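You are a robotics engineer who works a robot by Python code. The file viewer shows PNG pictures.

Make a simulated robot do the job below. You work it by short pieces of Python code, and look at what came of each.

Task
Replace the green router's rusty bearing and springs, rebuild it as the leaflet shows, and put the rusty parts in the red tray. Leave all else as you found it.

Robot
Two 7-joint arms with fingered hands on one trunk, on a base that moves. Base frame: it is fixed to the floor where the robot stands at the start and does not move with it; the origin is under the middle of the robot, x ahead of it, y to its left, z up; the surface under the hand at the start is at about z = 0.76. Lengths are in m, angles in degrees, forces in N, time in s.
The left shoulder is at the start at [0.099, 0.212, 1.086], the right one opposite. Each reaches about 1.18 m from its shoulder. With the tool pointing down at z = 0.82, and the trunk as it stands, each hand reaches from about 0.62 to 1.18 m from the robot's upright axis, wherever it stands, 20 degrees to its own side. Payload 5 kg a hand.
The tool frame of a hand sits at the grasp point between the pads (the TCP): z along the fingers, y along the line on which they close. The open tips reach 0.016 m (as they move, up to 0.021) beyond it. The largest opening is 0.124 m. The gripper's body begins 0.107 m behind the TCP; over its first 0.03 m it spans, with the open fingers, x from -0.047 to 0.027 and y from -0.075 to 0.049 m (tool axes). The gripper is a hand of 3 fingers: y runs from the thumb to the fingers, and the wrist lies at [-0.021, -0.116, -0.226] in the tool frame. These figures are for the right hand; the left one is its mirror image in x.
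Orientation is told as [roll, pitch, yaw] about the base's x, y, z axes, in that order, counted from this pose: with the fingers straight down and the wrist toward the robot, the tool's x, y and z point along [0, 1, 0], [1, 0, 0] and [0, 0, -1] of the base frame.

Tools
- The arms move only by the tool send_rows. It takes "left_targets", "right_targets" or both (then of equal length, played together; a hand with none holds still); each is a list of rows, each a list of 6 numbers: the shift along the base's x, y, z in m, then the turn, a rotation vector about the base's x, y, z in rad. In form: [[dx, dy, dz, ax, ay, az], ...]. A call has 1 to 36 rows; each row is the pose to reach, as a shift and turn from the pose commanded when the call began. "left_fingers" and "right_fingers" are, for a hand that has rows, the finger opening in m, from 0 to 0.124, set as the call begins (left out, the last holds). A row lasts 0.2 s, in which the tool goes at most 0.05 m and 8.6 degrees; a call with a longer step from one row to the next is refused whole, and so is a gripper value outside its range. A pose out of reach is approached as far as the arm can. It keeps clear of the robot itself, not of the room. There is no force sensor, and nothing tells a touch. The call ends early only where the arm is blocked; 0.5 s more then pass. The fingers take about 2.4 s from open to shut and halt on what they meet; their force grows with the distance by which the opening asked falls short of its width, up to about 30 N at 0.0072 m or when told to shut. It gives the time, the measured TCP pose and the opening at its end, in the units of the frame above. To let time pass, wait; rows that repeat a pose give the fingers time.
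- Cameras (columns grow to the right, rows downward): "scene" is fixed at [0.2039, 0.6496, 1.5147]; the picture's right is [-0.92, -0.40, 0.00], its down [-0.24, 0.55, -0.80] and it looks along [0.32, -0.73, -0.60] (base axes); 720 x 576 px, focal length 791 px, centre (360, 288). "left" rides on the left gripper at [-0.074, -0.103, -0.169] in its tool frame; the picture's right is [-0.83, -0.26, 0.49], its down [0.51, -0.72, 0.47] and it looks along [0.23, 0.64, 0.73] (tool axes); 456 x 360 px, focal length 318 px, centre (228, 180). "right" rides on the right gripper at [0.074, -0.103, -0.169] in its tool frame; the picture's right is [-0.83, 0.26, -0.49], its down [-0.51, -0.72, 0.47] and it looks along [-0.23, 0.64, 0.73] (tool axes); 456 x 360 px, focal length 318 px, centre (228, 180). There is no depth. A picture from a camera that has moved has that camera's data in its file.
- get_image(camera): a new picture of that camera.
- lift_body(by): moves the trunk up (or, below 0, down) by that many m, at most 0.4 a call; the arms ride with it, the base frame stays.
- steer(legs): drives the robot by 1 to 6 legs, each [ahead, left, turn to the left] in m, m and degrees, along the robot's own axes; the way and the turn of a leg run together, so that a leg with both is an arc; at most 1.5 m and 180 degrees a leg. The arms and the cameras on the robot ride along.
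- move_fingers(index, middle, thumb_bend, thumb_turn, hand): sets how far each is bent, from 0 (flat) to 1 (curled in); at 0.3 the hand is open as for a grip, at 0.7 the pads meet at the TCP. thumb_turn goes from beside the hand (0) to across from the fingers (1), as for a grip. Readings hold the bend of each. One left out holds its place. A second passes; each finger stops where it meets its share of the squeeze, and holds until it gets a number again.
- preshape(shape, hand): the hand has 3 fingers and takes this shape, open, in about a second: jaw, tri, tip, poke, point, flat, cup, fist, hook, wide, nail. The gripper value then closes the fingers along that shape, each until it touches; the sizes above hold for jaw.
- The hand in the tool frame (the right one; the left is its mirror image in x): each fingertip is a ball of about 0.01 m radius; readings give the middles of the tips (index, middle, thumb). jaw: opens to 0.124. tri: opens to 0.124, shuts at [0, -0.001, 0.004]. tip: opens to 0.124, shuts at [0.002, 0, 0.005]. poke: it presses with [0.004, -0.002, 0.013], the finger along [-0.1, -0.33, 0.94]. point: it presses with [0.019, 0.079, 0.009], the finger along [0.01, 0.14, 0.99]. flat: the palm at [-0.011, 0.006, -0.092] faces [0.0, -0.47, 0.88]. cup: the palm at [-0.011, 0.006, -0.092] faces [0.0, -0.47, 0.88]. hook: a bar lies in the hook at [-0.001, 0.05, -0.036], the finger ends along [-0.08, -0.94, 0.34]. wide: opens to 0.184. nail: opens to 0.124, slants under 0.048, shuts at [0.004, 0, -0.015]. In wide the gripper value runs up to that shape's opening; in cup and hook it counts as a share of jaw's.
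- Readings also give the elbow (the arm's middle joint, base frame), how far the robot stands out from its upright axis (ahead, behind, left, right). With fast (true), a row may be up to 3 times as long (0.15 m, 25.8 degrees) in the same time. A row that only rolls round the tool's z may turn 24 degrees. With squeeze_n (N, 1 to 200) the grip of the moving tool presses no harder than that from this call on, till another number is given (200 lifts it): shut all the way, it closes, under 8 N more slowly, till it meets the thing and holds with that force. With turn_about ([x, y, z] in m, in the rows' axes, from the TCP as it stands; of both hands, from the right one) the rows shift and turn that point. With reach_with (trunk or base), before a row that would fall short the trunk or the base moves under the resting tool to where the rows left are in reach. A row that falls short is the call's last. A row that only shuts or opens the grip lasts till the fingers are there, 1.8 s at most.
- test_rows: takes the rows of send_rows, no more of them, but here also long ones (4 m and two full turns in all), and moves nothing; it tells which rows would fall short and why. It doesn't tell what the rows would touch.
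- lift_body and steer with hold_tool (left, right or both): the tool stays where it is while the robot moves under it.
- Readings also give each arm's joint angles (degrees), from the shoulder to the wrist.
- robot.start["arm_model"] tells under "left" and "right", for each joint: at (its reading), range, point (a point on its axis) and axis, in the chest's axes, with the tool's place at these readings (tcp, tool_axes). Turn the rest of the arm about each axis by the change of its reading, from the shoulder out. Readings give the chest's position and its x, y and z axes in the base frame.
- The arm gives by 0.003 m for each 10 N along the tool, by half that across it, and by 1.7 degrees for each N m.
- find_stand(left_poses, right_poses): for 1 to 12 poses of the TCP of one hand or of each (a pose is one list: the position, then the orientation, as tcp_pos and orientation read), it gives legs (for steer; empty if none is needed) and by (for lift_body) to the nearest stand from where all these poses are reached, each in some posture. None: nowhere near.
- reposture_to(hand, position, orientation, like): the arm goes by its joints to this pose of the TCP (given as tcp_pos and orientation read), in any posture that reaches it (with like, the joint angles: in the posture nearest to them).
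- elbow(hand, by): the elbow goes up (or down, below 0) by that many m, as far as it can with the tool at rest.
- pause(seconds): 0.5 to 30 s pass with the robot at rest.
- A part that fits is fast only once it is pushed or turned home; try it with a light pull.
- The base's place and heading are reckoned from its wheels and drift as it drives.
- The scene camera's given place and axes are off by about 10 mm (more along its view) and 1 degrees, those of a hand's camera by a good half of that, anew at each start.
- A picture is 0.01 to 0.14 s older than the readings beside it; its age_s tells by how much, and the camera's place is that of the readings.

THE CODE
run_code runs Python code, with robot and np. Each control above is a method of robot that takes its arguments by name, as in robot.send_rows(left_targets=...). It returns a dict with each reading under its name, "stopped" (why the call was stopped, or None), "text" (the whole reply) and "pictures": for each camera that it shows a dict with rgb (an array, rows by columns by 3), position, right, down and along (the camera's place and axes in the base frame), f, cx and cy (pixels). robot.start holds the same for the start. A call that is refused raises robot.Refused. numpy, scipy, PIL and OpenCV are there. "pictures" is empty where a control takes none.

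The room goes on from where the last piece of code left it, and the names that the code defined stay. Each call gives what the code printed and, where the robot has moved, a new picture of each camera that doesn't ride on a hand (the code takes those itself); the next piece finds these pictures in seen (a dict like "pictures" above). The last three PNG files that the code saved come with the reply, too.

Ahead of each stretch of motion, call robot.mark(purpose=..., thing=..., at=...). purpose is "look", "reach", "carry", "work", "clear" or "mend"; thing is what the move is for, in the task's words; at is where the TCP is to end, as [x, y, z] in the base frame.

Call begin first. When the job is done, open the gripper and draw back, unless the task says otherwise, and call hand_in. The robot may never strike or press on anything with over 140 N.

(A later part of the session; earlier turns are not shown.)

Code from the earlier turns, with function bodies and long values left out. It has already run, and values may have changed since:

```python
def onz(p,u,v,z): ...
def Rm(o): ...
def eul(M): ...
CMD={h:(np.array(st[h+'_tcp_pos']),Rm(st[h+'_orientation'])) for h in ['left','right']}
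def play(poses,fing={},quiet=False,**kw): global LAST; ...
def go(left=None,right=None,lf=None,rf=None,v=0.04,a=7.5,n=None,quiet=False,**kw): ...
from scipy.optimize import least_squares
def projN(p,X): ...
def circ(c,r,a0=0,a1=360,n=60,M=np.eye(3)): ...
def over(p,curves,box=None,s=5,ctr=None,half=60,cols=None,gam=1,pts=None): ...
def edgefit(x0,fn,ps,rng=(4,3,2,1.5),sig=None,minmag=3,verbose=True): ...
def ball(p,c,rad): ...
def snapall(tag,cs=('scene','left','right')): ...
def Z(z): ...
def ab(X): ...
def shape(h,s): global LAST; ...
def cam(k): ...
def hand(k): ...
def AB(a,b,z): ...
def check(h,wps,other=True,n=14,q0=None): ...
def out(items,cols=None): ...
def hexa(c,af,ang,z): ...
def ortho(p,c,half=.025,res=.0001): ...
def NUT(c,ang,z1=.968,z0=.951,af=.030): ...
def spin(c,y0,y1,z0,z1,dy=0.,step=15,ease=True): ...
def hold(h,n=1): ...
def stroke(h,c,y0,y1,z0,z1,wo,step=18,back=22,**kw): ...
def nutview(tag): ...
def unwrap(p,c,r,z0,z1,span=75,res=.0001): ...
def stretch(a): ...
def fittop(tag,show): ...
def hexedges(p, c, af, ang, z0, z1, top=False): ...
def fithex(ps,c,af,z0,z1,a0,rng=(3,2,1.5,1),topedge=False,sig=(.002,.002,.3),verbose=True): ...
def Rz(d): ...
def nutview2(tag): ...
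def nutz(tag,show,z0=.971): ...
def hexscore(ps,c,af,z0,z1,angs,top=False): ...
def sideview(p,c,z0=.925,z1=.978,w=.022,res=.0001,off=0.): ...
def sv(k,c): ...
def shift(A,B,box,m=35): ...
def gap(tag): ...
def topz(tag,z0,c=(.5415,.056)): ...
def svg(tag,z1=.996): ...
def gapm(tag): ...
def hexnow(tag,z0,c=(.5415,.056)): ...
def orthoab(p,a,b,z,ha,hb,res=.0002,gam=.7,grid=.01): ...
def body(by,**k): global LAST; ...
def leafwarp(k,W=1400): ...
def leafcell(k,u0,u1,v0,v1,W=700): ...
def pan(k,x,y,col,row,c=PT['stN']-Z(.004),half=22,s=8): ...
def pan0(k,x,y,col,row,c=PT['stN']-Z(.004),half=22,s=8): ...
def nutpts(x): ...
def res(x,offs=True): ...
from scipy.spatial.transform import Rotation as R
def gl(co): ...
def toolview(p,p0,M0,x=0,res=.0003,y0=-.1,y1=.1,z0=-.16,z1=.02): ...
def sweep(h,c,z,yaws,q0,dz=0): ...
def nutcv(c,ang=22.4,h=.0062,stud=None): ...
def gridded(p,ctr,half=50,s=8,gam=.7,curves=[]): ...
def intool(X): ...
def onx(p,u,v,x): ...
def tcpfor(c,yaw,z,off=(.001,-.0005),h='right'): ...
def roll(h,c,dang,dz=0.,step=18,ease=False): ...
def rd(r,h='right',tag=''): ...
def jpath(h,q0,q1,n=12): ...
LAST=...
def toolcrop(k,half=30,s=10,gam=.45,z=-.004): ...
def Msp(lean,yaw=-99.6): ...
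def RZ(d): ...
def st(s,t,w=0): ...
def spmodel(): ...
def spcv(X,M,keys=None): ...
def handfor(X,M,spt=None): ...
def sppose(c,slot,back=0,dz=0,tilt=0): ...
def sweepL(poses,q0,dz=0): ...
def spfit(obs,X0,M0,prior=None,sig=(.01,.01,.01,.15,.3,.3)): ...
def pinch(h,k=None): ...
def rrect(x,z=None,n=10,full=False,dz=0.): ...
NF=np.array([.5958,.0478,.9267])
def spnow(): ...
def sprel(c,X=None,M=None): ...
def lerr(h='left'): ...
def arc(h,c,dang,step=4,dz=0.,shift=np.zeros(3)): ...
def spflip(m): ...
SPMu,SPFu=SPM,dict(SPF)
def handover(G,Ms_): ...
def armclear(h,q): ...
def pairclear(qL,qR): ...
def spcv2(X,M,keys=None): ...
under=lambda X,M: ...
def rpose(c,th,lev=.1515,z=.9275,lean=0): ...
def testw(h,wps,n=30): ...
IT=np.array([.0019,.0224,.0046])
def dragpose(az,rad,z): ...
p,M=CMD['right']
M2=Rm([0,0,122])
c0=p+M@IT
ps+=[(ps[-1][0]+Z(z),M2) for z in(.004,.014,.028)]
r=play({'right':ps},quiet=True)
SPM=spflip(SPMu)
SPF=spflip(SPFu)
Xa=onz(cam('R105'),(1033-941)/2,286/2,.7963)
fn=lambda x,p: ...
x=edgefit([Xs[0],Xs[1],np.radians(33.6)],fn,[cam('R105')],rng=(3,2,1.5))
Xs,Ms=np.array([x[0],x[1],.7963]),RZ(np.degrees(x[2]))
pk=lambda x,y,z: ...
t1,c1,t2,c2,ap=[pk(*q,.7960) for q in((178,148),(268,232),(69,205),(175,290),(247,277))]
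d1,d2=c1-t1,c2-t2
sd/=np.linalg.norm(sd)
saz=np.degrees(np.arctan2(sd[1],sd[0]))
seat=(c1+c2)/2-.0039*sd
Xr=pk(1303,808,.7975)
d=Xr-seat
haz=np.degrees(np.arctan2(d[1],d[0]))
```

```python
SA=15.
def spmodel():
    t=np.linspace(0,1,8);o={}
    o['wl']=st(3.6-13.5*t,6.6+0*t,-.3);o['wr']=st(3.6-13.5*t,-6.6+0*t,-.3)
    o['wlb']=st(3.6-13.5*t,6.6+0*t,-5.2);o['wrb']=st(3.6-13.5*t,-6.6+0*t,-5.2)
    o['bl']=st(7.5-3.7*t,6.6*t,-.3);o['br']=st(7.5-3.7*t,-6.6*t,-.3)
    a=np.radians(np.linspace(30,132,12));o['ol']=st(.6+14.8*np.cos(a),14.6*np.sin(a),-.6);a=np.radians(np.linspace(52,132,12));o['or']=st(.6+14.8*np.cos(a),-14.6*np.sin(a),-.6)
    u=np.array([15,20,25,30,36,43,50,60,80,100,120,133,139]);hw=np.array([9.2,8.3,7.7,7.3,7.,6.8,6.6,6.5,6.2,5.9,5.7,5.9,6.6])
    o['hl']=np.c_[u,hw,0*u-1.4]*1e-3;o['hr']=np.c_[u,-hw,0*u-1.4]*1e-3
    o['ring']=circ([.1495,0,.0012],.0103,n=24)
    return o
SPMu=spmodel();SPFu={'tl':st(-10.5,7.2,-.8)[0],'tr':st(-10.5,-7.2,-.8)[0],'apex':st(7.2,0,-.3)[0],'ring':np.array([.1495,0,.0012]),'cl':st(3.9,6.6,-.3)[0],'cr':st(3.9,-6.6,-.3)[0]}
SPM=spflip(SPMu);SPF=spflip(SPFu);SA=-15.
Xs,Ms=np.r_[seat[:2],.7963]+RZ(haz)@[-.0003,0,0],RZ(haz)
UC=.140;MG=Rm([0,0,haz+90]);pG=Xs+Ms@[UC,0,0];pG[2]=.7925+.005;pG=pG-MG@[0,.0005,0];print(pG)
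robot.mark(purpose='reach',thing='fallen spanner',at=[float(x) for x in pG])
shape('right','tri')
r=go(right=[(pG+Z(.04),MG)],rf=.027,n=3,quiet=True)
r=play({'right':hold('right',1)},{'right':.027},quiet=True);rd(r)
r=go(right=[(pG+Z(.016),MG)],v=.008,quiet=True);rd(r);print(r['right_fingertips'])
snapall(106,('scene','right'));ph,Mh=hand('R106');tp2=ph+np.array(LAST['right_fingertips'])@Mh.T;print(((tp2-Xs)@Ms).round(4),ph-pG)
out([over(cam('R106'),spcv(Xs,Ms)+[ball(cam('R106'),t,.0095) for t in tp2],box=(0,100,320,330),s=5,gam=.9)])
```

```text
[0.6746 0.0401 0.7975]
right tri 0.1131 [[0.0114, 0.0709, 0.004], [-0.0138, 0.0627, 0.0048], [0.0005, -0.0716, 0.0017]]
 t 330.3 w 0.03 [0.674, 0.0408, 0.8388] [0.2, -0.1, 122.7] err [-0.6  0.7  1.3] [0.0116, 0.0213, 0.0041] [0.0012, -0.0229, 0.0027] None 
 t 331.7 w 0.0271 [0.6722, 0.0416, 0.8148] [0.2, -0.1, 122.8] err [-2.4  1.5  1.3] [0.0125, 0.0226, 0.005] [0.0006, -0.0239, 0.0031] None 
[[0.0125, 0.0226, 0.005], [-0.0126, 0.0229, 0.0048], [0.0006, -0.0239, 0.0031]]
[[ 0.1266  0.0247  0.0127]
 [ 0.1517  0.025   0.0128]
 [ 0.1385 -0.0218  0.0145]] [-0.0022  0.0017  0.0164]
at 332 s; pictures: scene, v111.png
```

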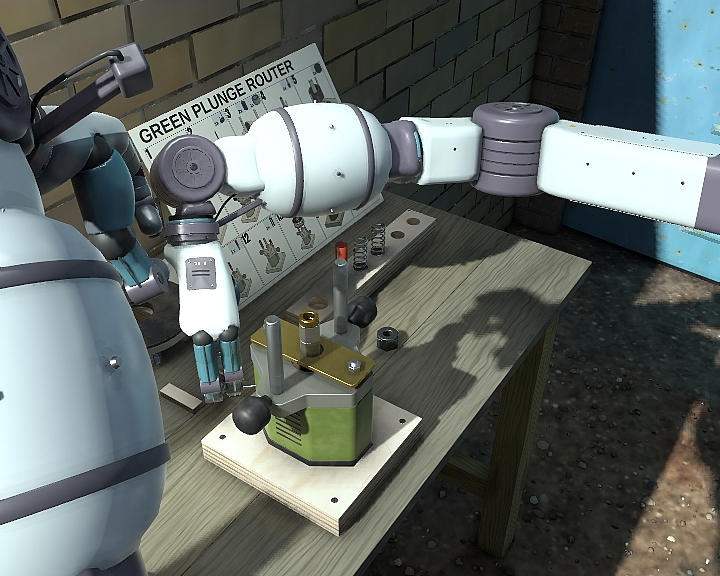

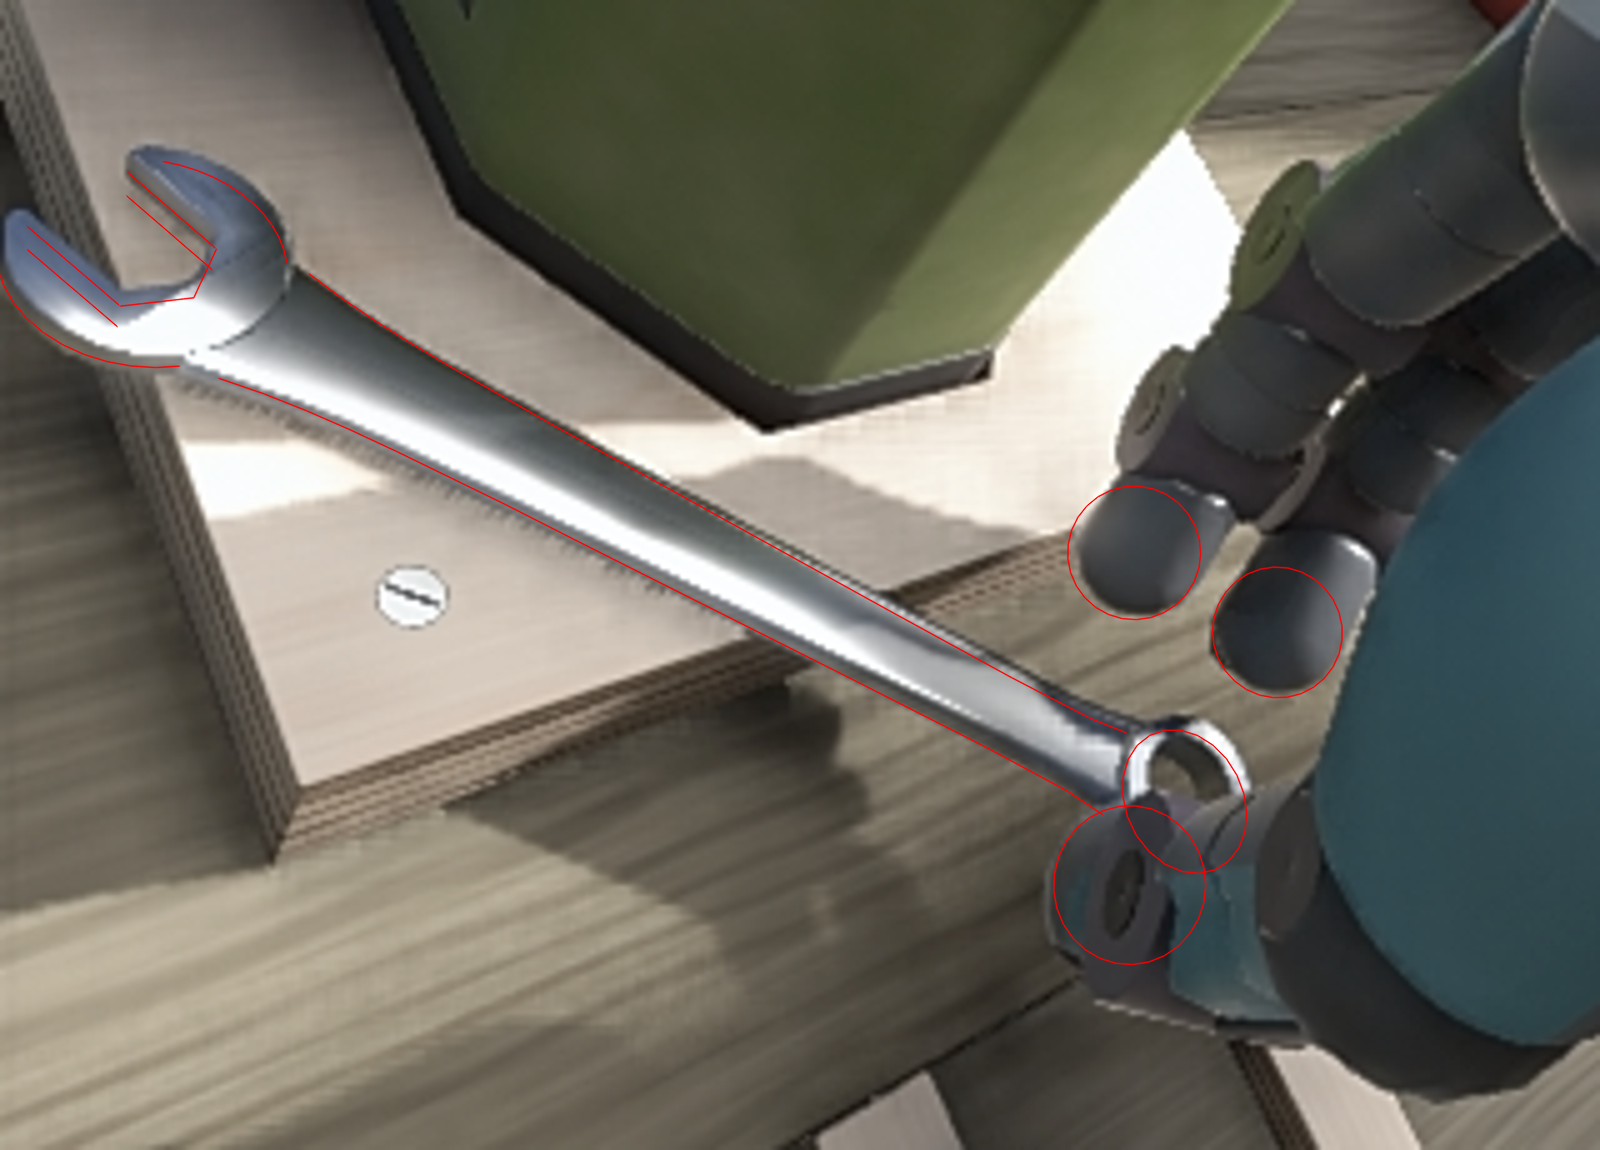

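```python
p,M=CMD['right'];d=Ms@[.001,-.0012,0]
r=go(right=[(p+d-Z(.008),M,.006),(p+d-Z(.0163),M,.004)],quiet=True);rd(r)
snapall(107,('scene','right'));ph,Mh=hand('R107');tp2=ph+np.array(LAST['right_fingertips'])@Mh.T;print(((tp2-Xs)@Ms).round(4),ph-pG)
out([over(cam('R107'),spcv(Xs,Ms)+[ball(cam('R107'),t,.0095) for t in tp2],box=(130,170,280,300),s=7,gam=.8),over(cam('S107'),spcv(Xs,Ms),ctr=Xr,half=40,s=8,gam=.6)],1)
```

```text
t 332.9 w 0.0271 [0.6745, 0.0405, 0.7979] [0.2, -0.1, 122.8] err [-1.6  0.8  0.7] [0.0125, 0.0226, 0.005] [0.0006, -0.0239, 0.0031] None 
[[ 0.129   0.0238 -0.0036]
 [ 0.1541  0.0241 -0.0035]
 [ 0.1408 -0.0227 -0.002 ]] [0.0004 0.0022 0.    ]
at 333 s; pictures: scene, v112.png
```

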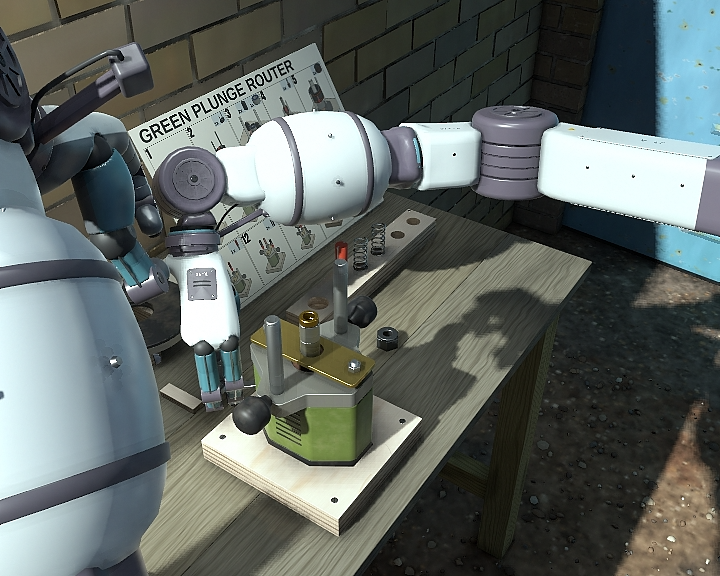

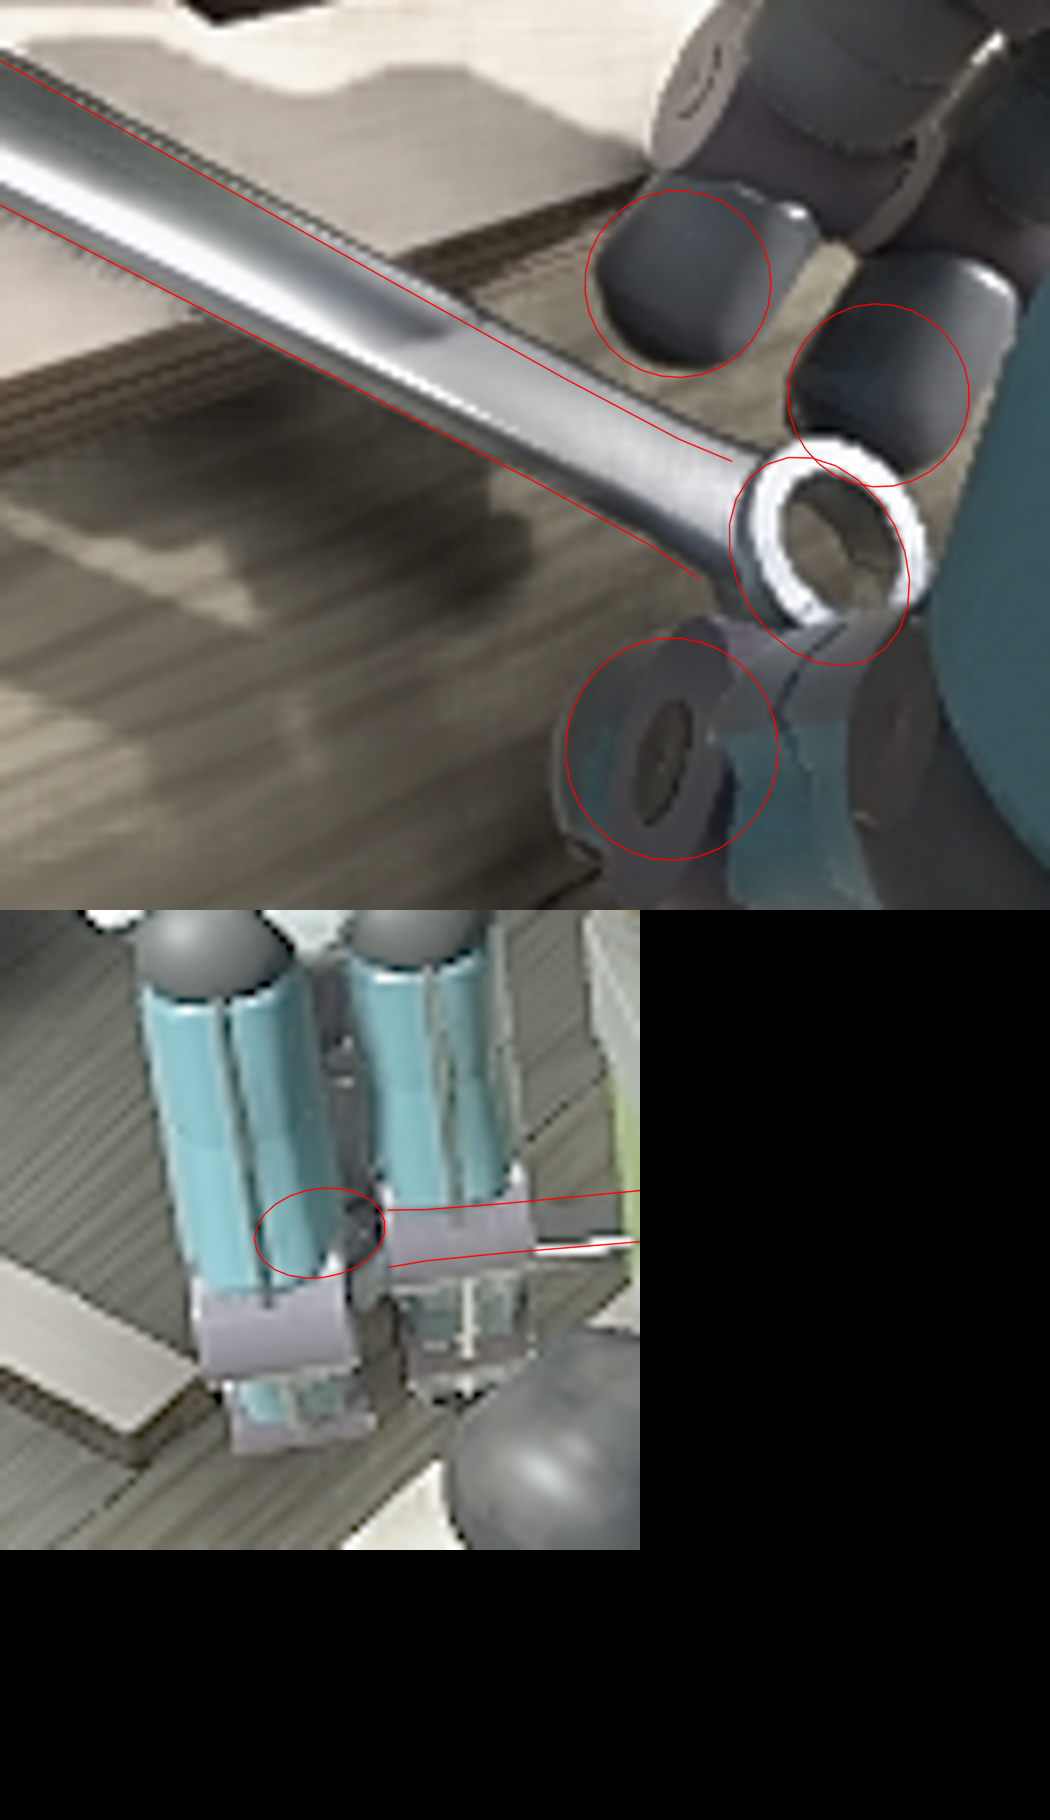

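```python
r=play({'right':hold('right',2)},{'right':0.},quiet=True,squeeze_n=10);rd(r);print(r['right_fingertips'])
snapall(108,('scene','right'));ph,Mh=hand('R108');tp2=ph+np.array(LAST['right_fingertips'])@Mh.T;print(((tp2-Xs)@Ms).round(4),ph-pG)
out([over(cam('R108'),spcv(Xs,Ms)+[ball(cam('R108'),t,.0095) for t in tp2],box=(0,100,320,330),s=5,gam=.9)])
```

```text
t 334.2 w 0.0125 [0.6746, 0.0404, 0.7974] [0.2, -0.1, 122.7] err [-1.5  0.7  0.2] [0.0122, 0.0133, 0.0051] [0.0002, -0.0177, 0.004] None 
[[0.0122, 0.0133, 0.0051], [-0.0124, 0.0176, 0.0055], [0.0002, -0.0177, 0.004]]
[[ 0.1294  0.0145 -0.0042]
 [ 0.154   0.0187 -0.0047]
 [ 0.1413 -0.0166 -0.0033]] [ 0.0004  0.0022 -0.0004]
at 334 s; pictures: scene, v113.png
```

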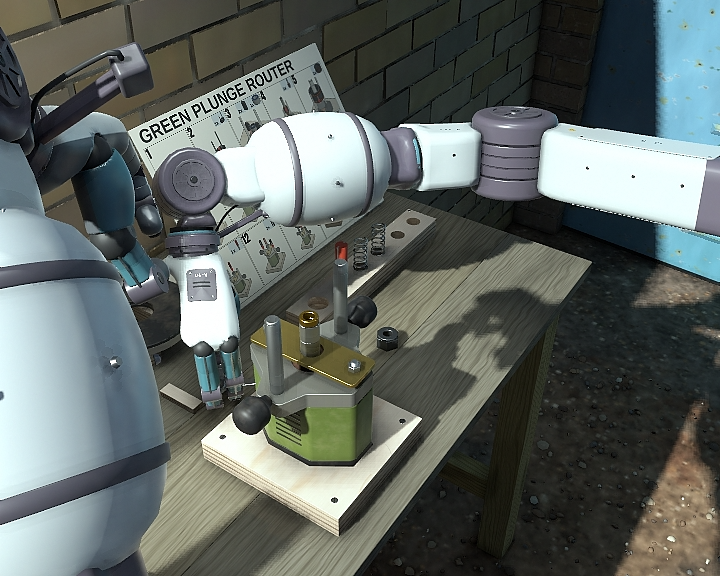

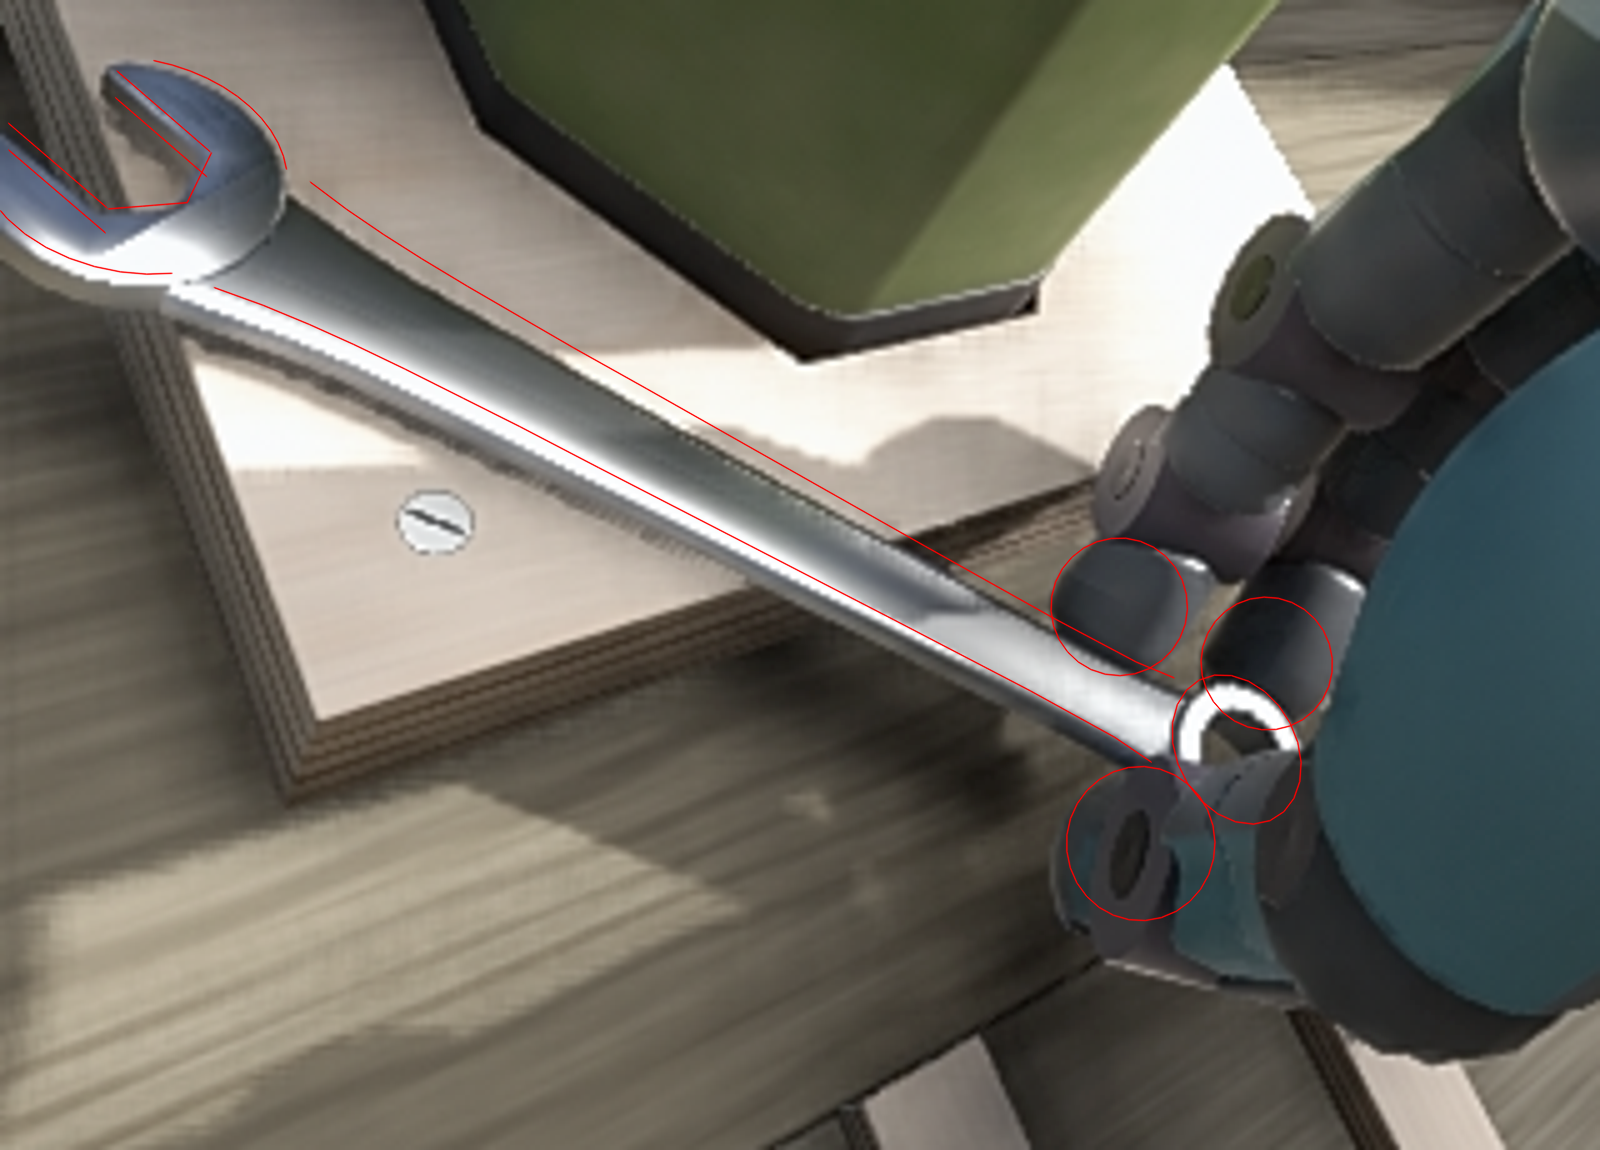

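```python
p,M=CMD['right']
r=play({'right':hold('right',2)},{'right':0.},quiet=True,squeeze_n=24);rd(r);print(r['right_fingertips'])
snapall(109,('right',))
robot.mark(purpose='carry',thing='spanner',at=[float(x) for x in p+Z(.015)])
r=play({'right':[(p+Z(z),M) for z in(.004,.010,.015)]},quiet=True);rd(r);print(r['right_fingertips'])
snapall(110,('scene','right'))
ph,Mh=hand('R108');SPT=((Xs-ph)@Mh,Mh.T@Ms)
def inhandcv(k,spt=None):
    spt=spt or SPT;ph,Mh=hand(k);return spcv(ph+Mh@spt[0],Mh@spt[1])
out([over(cam(k),inhandcv(k),box=(0,90,300,290),s=3,gam=.9) for k in['R108','R109','R110']],2)
```

```text
t 335.0 w 0.0103 [0.6746, 0.0404, 0.7974] [0.2, -0.1, 122.8] err [-1.5  0.7  0.2] [0.0123, 0.0116, 0.0041] [0.0011, -0.0154, 0.0031] None 
[[0.0123, 0.0116, 0.0041], [-0.0129, 0.0159, 0.0052], [0.0011, -0.0154, 0.0031]]
 t 336.1 w 0.01 [0.6757, 0.0391, 0.8121] [0.1, -0.1, 122.7] err [-0.4 -0.6 -0.1] [0.0123, 0.0116, 0.0041] [0.0007, -0.0147, 0.0027] None 
[[0.0123, 0.0116, 0.0041], [-0.0119, 0.0165, 0.0047], [0.0007, -0.0147, 0.0027]]
at 336 s; pictures: scene, v114.png
```

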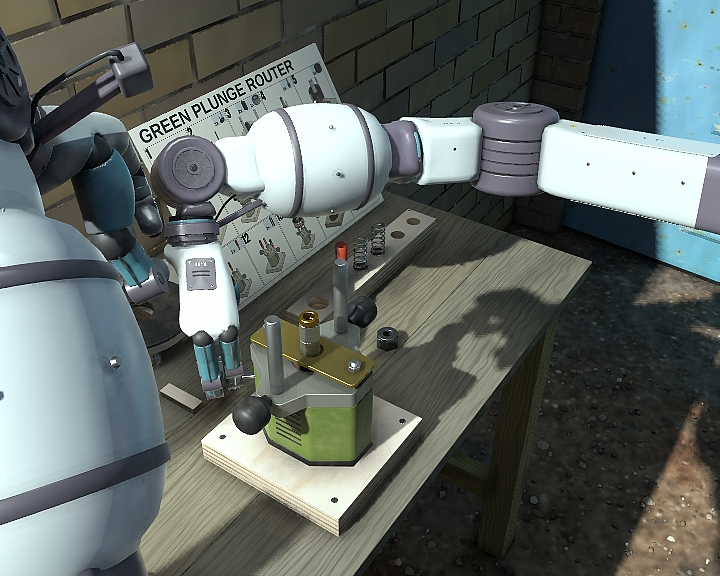

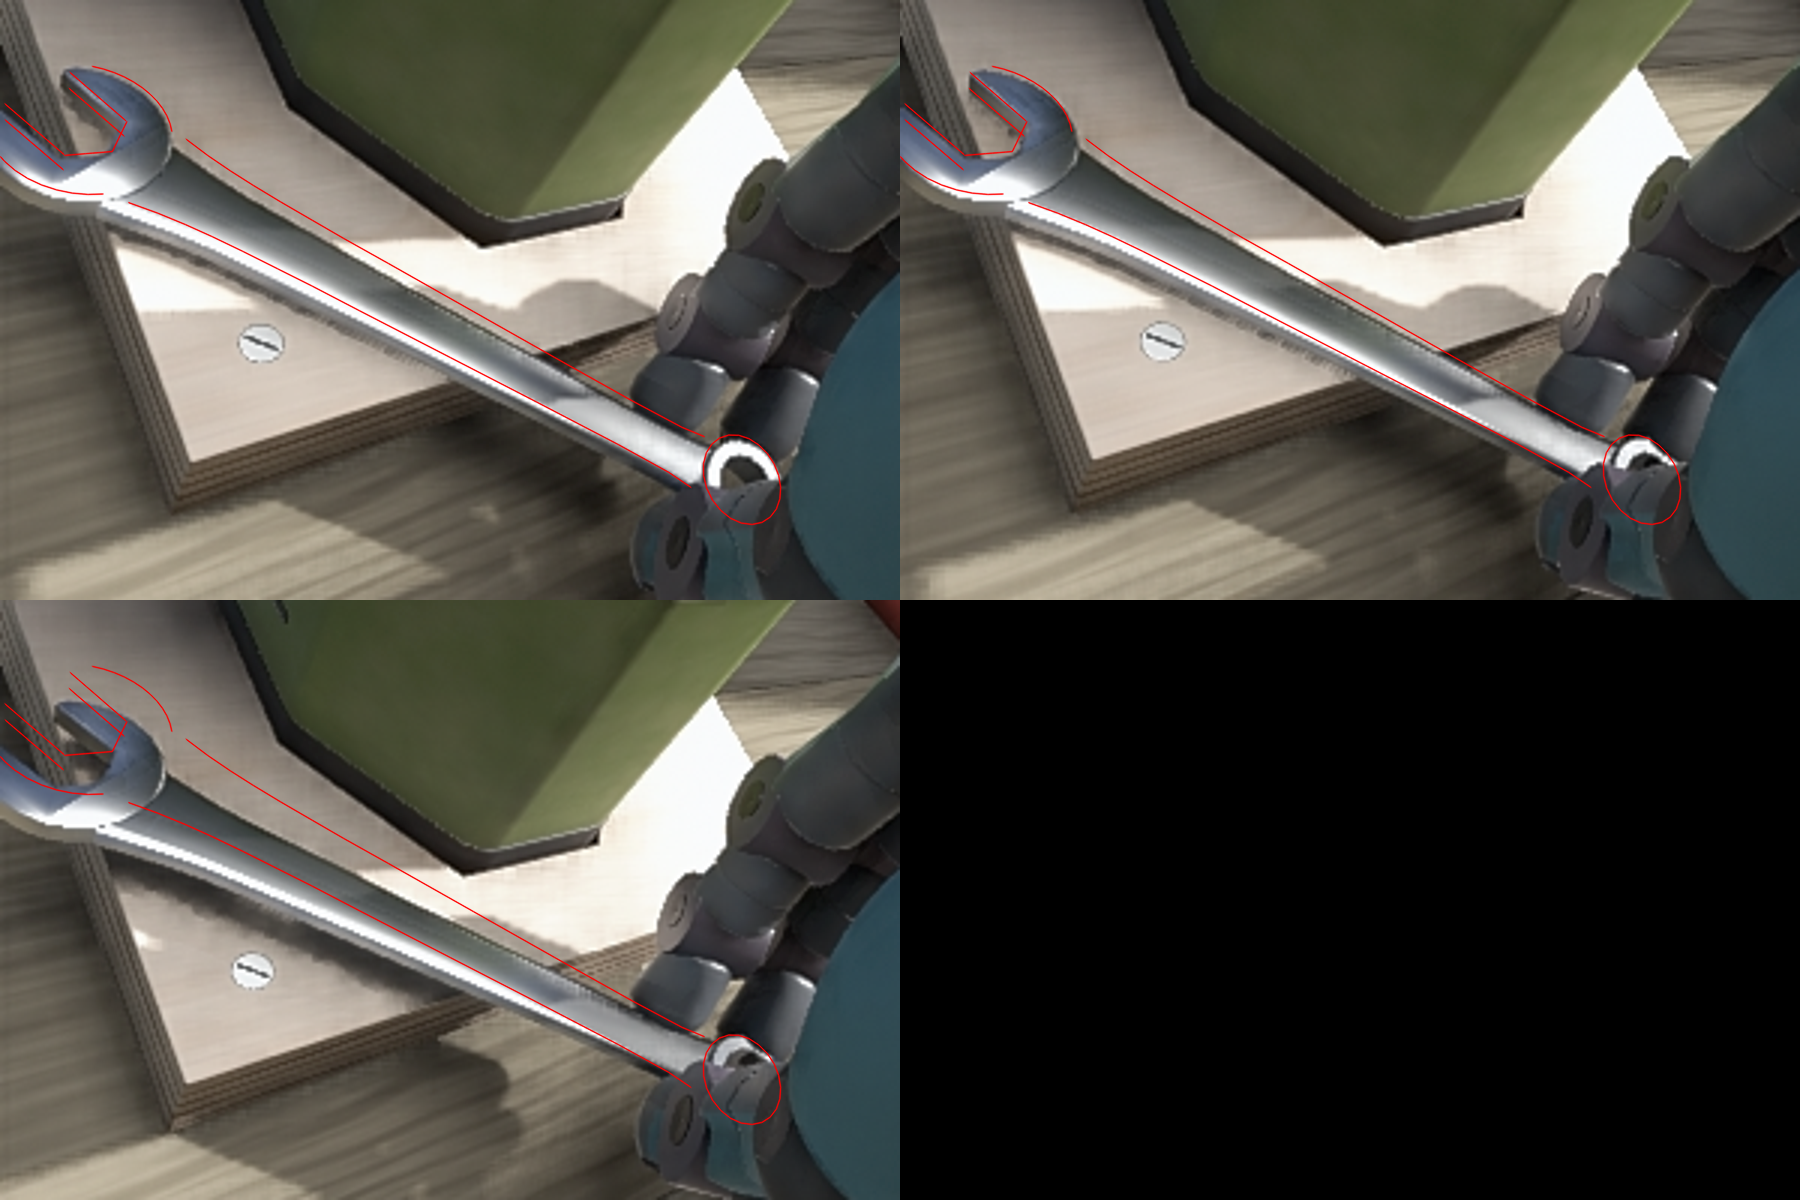

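```python
p,M=CMD['right']
r=play({'right':[(p+Z(z),M) for z in(.004,.010,.015)]},quiet=True);rd(r);print(r['right_fingertips'])
snapall(111,('scene','right'))
out([over(cam(k),inhandcv(k),box=(0,90,300,290),s=3,gam=.9) for k in['R110','R111']],2)
```

```text
t 337.0 w 0.0101 [0.6754, 0.0406, 0.8285] [0.1, -0.1, 122.8] err [-0.7  0.9  1.3] [0.0123, 0.0116, 0.0041] [0.0007, -0.0147, 0.0027] None 
[[0.0123, 0.0116, 0.0041], [-0.0119, 0.0165, 0.0047], [0.0007, -0.0147, 0.0027]]
at 337 s; pictures: scene, v115.png
```

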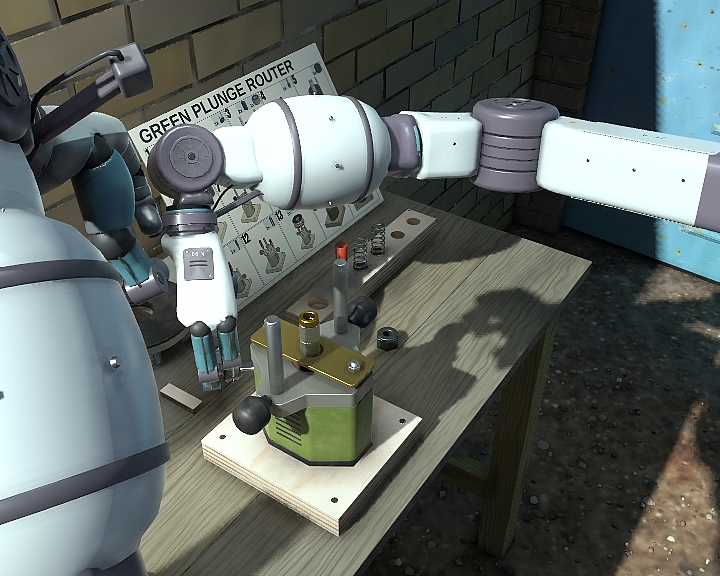

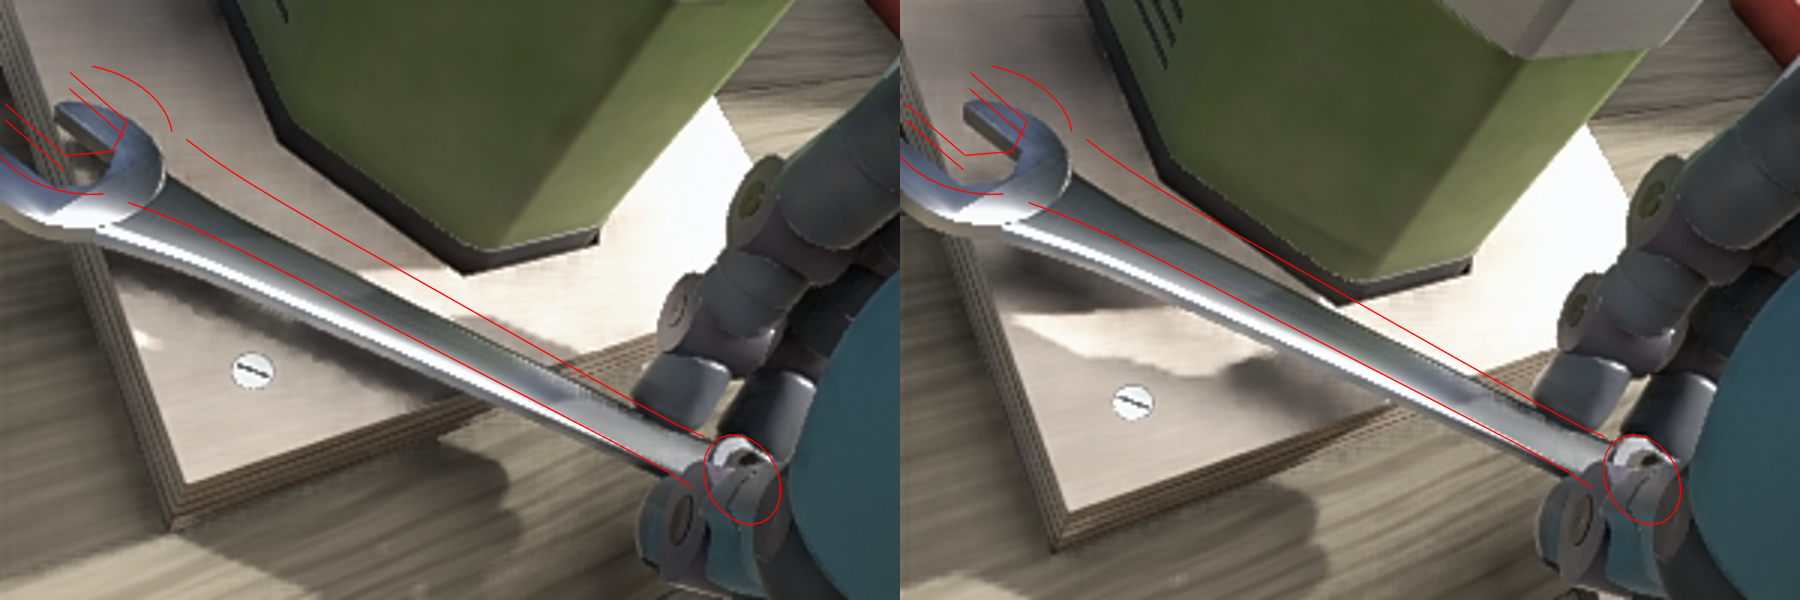

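```python
out([gridded(cam('R111'),onz(cam('R111'),36,148,.81),(36,32),13,gam=.9),gridded(cam('R111'),onz(cam('R111'),215,232,.82),(50,40),10,gam=.7)],2)
```

```text
box (0, 116, 71, 180)
box (164, 192, 265, 272)
at 337 s; pictures: none, as the robot has not moved
```

View /workdir/runs/start0/v116.png

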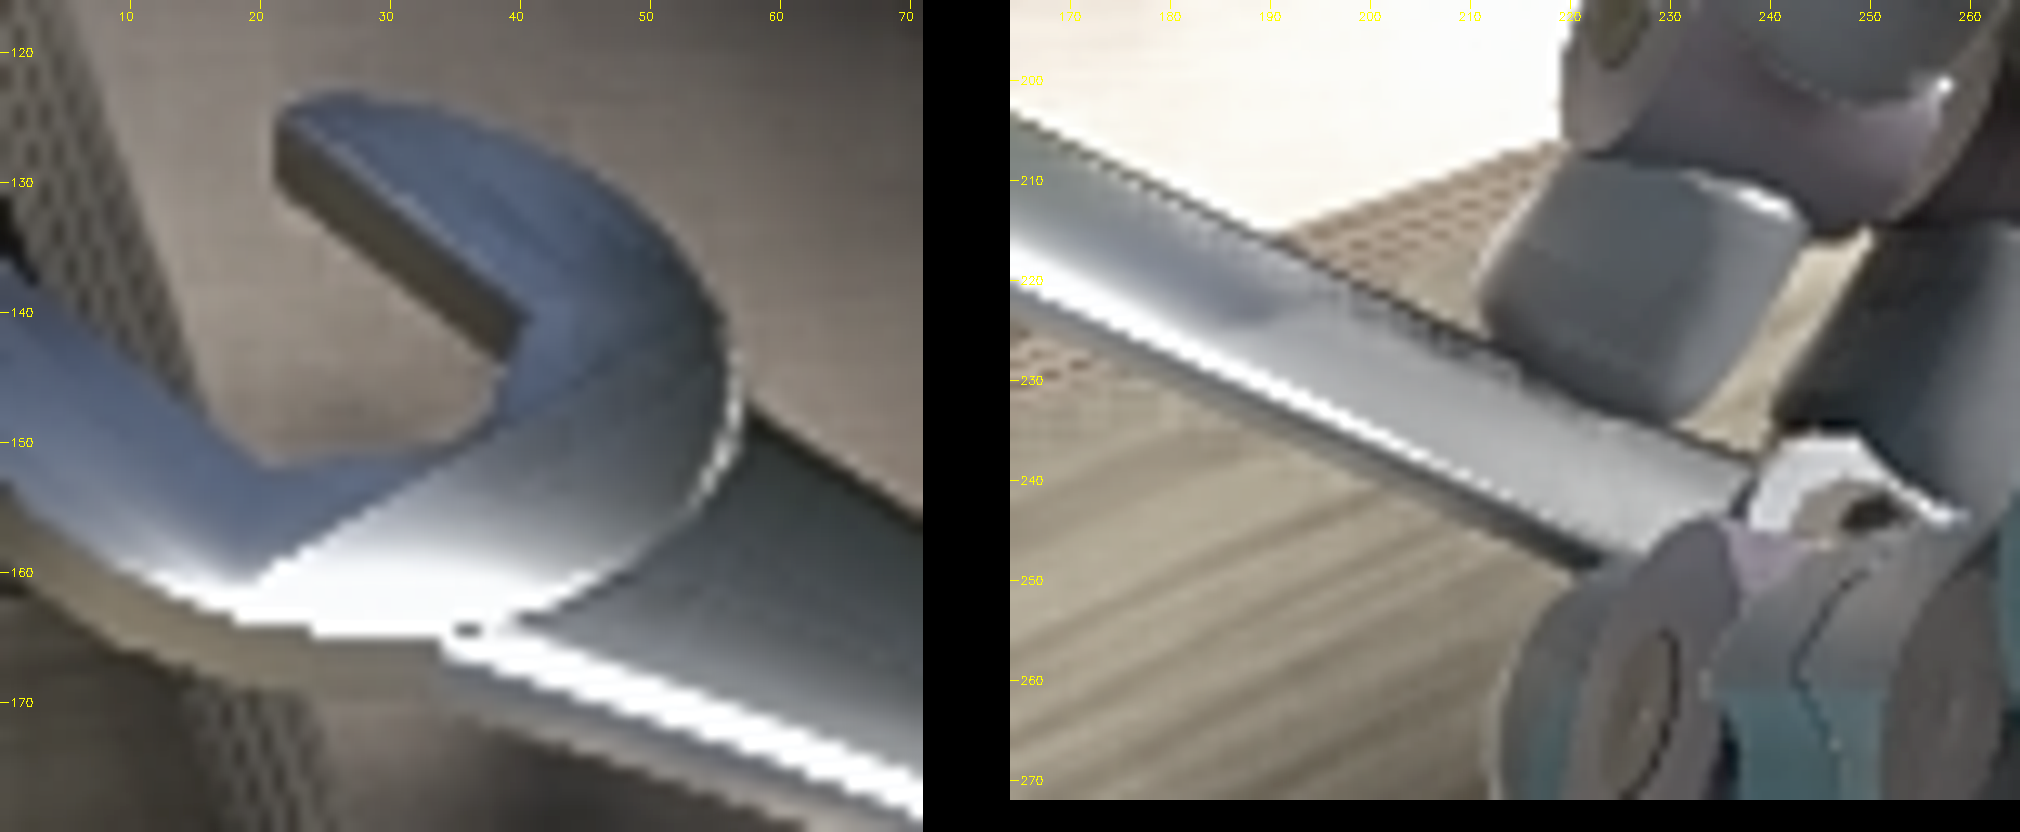

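```python
def spfit2(obs,X0,M0,extra=None,sig=(.02,.02,.02,.5,.3,.3),edges=None):
    def pose(x): return X0+x[:3],M0@R.from_rotvec(x[3:]).as_matrix()
    def f(x):
        X,M=pose(x);e=[]
        for k,nm,u,v,*w in obs: e+=list((projN(cam(k),X+M@SPF[nm])-[u,v])/(w[0] if w else .5))
        if extra: e+=list(extra(X,M))
        return np.r_[e,x/np.array(sig)]
    s=least_squares(f,np.zeros(6),x_scale=1e-3);X,M=pose(s.x)
    print('res',s.fun[:-6].round(1),'sd',np.sqrt(np.diag(np.linalg.inv(s.jac.T@s.jac))).round(4));print('X',X.round(4),'roll,pitch,yaw',R.from_matrix(M).as_euler('xyz',degrees=True).round(1));return X,M
print({k:v.round(4) for k,v in SPF.items()})
ph,Mh=hand('R111');tp=ph+np.array(LAST['right_fingertips'])@Mh.T
def ex(X,M):
    t=(tp-X)@M;return [(t[2,0]-.139)/.002,((t[0,1]+t[2,1])/2+.0015)/.0015,(t[:,2].mean()+.00275)/.003]
obs=[('R111','tr',22.5,124.8),('R111','cr',40.5,140.3),('R111','cl',20.8,152),('R111','apex',37.3,149,1),('R111','ring',249,245.5,1.2)]
Xs,Ms=spfit2(obs,ph+Mh@SPT[0],Mh@SPT[1],ex);print(((tp-Xs)@Ms).round(4))
out([over(cam('R111'),spcv(Xs,Ms),box=(0,100,300,280),s=6,gam=.9)])
```

```text
{'tl': array([-0.012 , -0.0042, -0.0008]), 'tr': array([-0.0083,  0.0097, -0.0008]), 'apex': array([ 0.007 , -0.0019, -0.0003]), 'ring': array([ 0.1495, -0.    ,  0.0012]), 'cl': array([ 0.0021, -0.0074, -0.0003]), 'cr': array([ 0.0055,  0.0054, -0.0003])}
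res [-0.6  0.2  0.7 -0.3  0.7 -0.2 -1.5  0.5  0.1  0.4  0.8 -0.4 -0.4] sd [0.0011 0.0005 0.0018 0.0442 0.0187 0.0101]
X [ 0.5581 -0.0369  0.8179] roll,pitch,yaw [-0.2 -4.2 33.9]
[[ 0.1294  0.0112 -0.0034]
 [ 0.1536  0.0156 -0.0058]
 [ 0.1406 -0.0154 -0.003 ]]
at 337 s; pictures: v117.png
```

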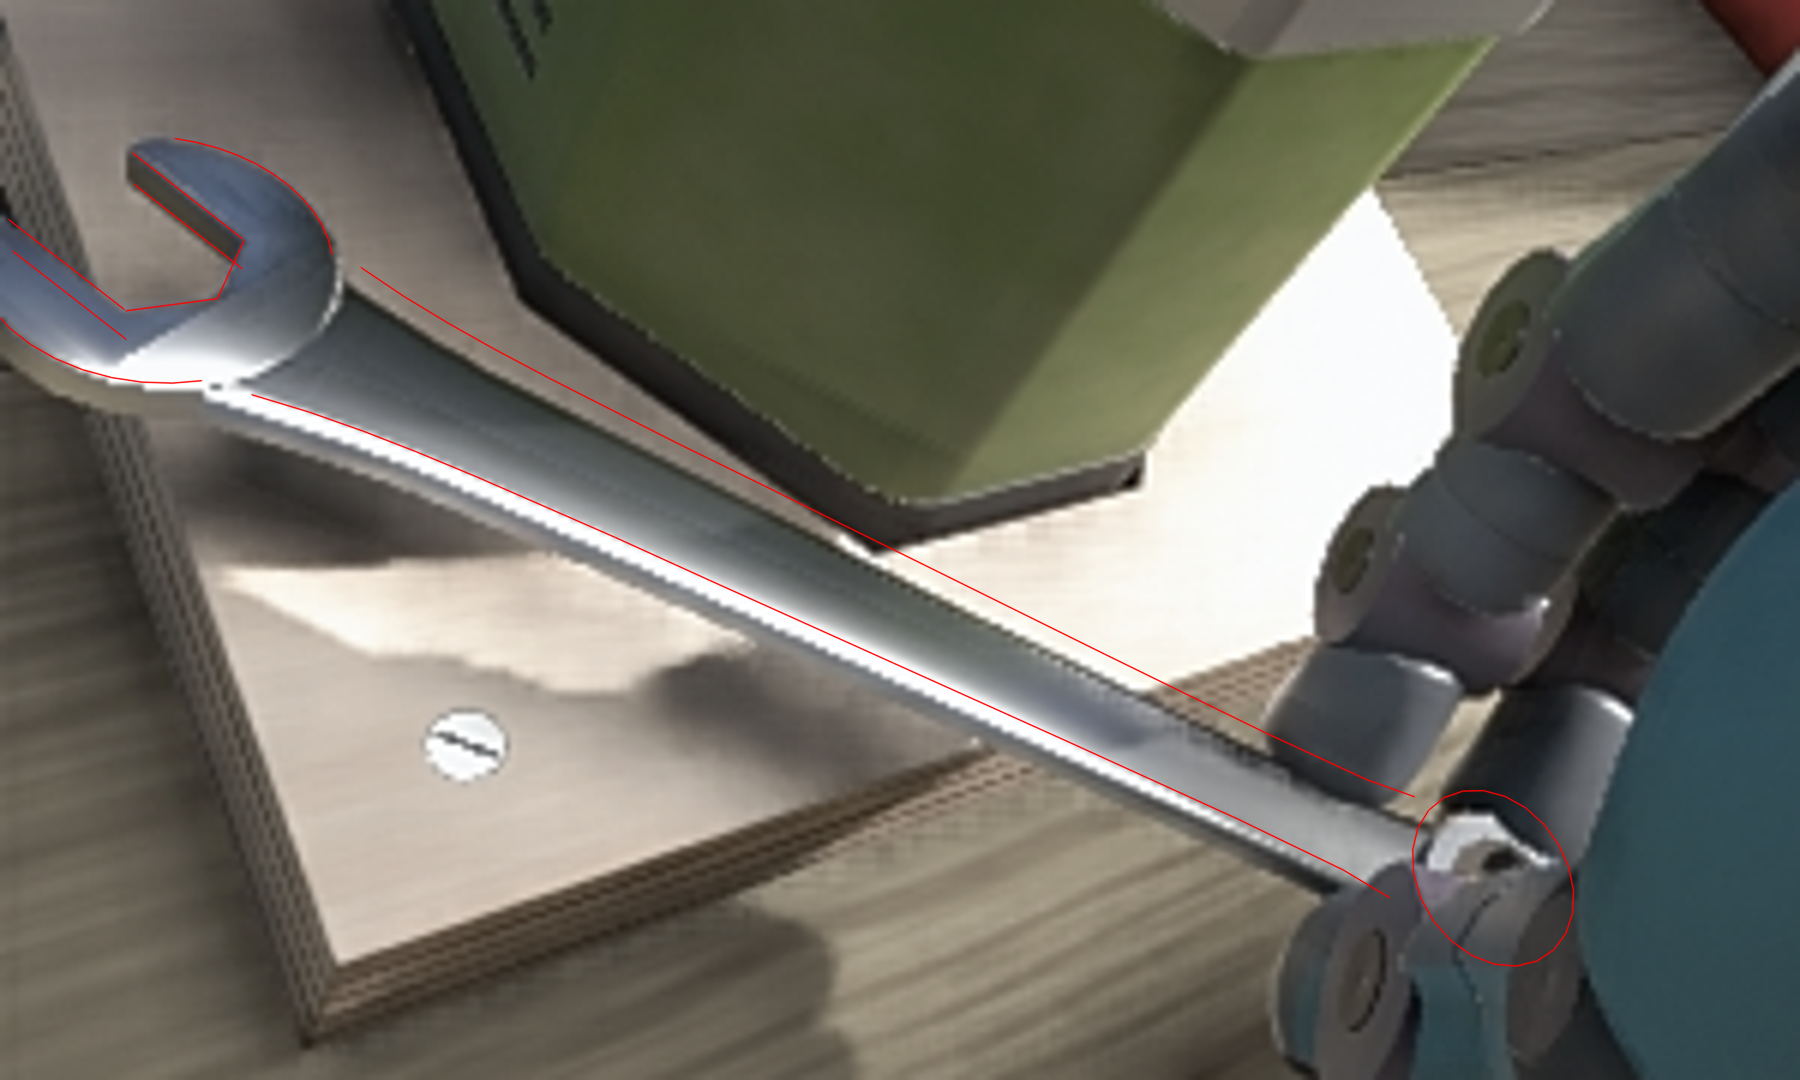

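```python
pr,Mr=np.array(LAST['right_tcp_pos']),Rm(LAST['right_orientation'])
SPT=((Xs-ph)@Mh,Mh.T@Ms);print(SPT)
def fitnut(obs,c0,a0,h=.0062,offsig=1.):
    ks_=list(obs)
    def f(x):
        T=hexa(x[:2],.013,np.degrees(x[3]),x[2])[:6];B=T-Z(h);e=[]
        for i,k in enumerate(ks_):
            o=x[4+2*i:6+2*i]
            for P,l in((T,obs[k].get('top',[])),(B,obs[k].get('bot',[]))):
                uv=projN(cam(k),P)+o
                for q in l: dd=uv-q;e+=list(dd[np.argmin(np.linalg.norm(dd,axis=1))]/.4)
            e+=list(o/offsig)
        return np.r_[e,(x[2]-c0[2])/.003]
    s=least_squares(f,np.r_[c0,np.radians(a0),np.zeros(2*len(ks_))],x_scale=[1e-3]*3+[.1]+[1]*2*len(ks_));print(s.cost.round(1),s.x[:3].round(4),np.degrees(s.x[3]).round(1),s.x[4:].round(1));return s.x[:3],np.degrees(s.x[3])
u0,v0=projN(cam('L98'),NF);b0=np.array([int(u0-18),int(v0-18)])
pL_=lambda x,y:b0+np.array([x-1296,y])/12
NFm,aF=fitnut({'L98':dict(top=[pL_(1370,285),pL_(1497,335),pL_(1630,258),pL_(1628,130),pL_(1510,80),pL_(1378,160)],bot=[pL_(1530,395),pL_(1665,312)]),
 'R99':dict(top=[np.array(q)/3 for q in((622,206),(630,251),(686,284),(719,266))],bot=[np.array(q)/3 for q in((604,238),(611,279),(665,310),(700,293))])},NF,46)
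out([over(cam(k),nutcv(NFm,aF),ctr=NFm,half=26,s=10,gam=.9) for k in['L98','R99','R105']],3)
def sppose(c,slot,back=0,dz=0):
    return np.r_[c[:2],.9207+.0057+dz]+back*RZ(slot)[:,0],RZ(slot-SA)
sF=aF-90
wp_=[handfor(np.array([.62,-.02,.835]),RZ(12)),handfor(np.array([.638,.005,.90]),RZ(-14)),handfor(*sppose(NFm,sF,.032,.014)),handfor(*sppose(NFm,sF,.026,.008))+(.006,)]
print([(p.round(3),eul(M).round(1)) for p,M,*_ in wp_]);check('right',wp_)
```

```text
(array([ 0.1414, -0.0021,  0.0106]), array([[-0.9969,  0.0192,  0.0769],
       [ 0.0197,  0.9998,  0.0063],
       [-0.0768,  0.0078, -0.997 ]]))
54.6 [0.5958 0.0474 0.9266] 48.0 [-0.9 -1.1  0.9 -1.9]
[(array([0.759, 0.009, 0.835]), array([  4.4,  -0.4, 100.9])), (array([ 0.775, -0.03 ,  0.9  ]), array([ 4.4, -0.4, 74.9])), (array([ 0.746, -0.039,  0.94 ]), array([ 4.4, -0.4, 61.9])), (array([ 0.741, -0.035,  0.934]), array([ 4.4, -0.4, 61.9]))]
right ikerr 0.0 [124.  33. -75.  81.  99. -68. -15.] {'body': (0.035, 'hand'), 'leaf': (0.047, 'wrist')}
at 337 s; pictures: v118.png
```

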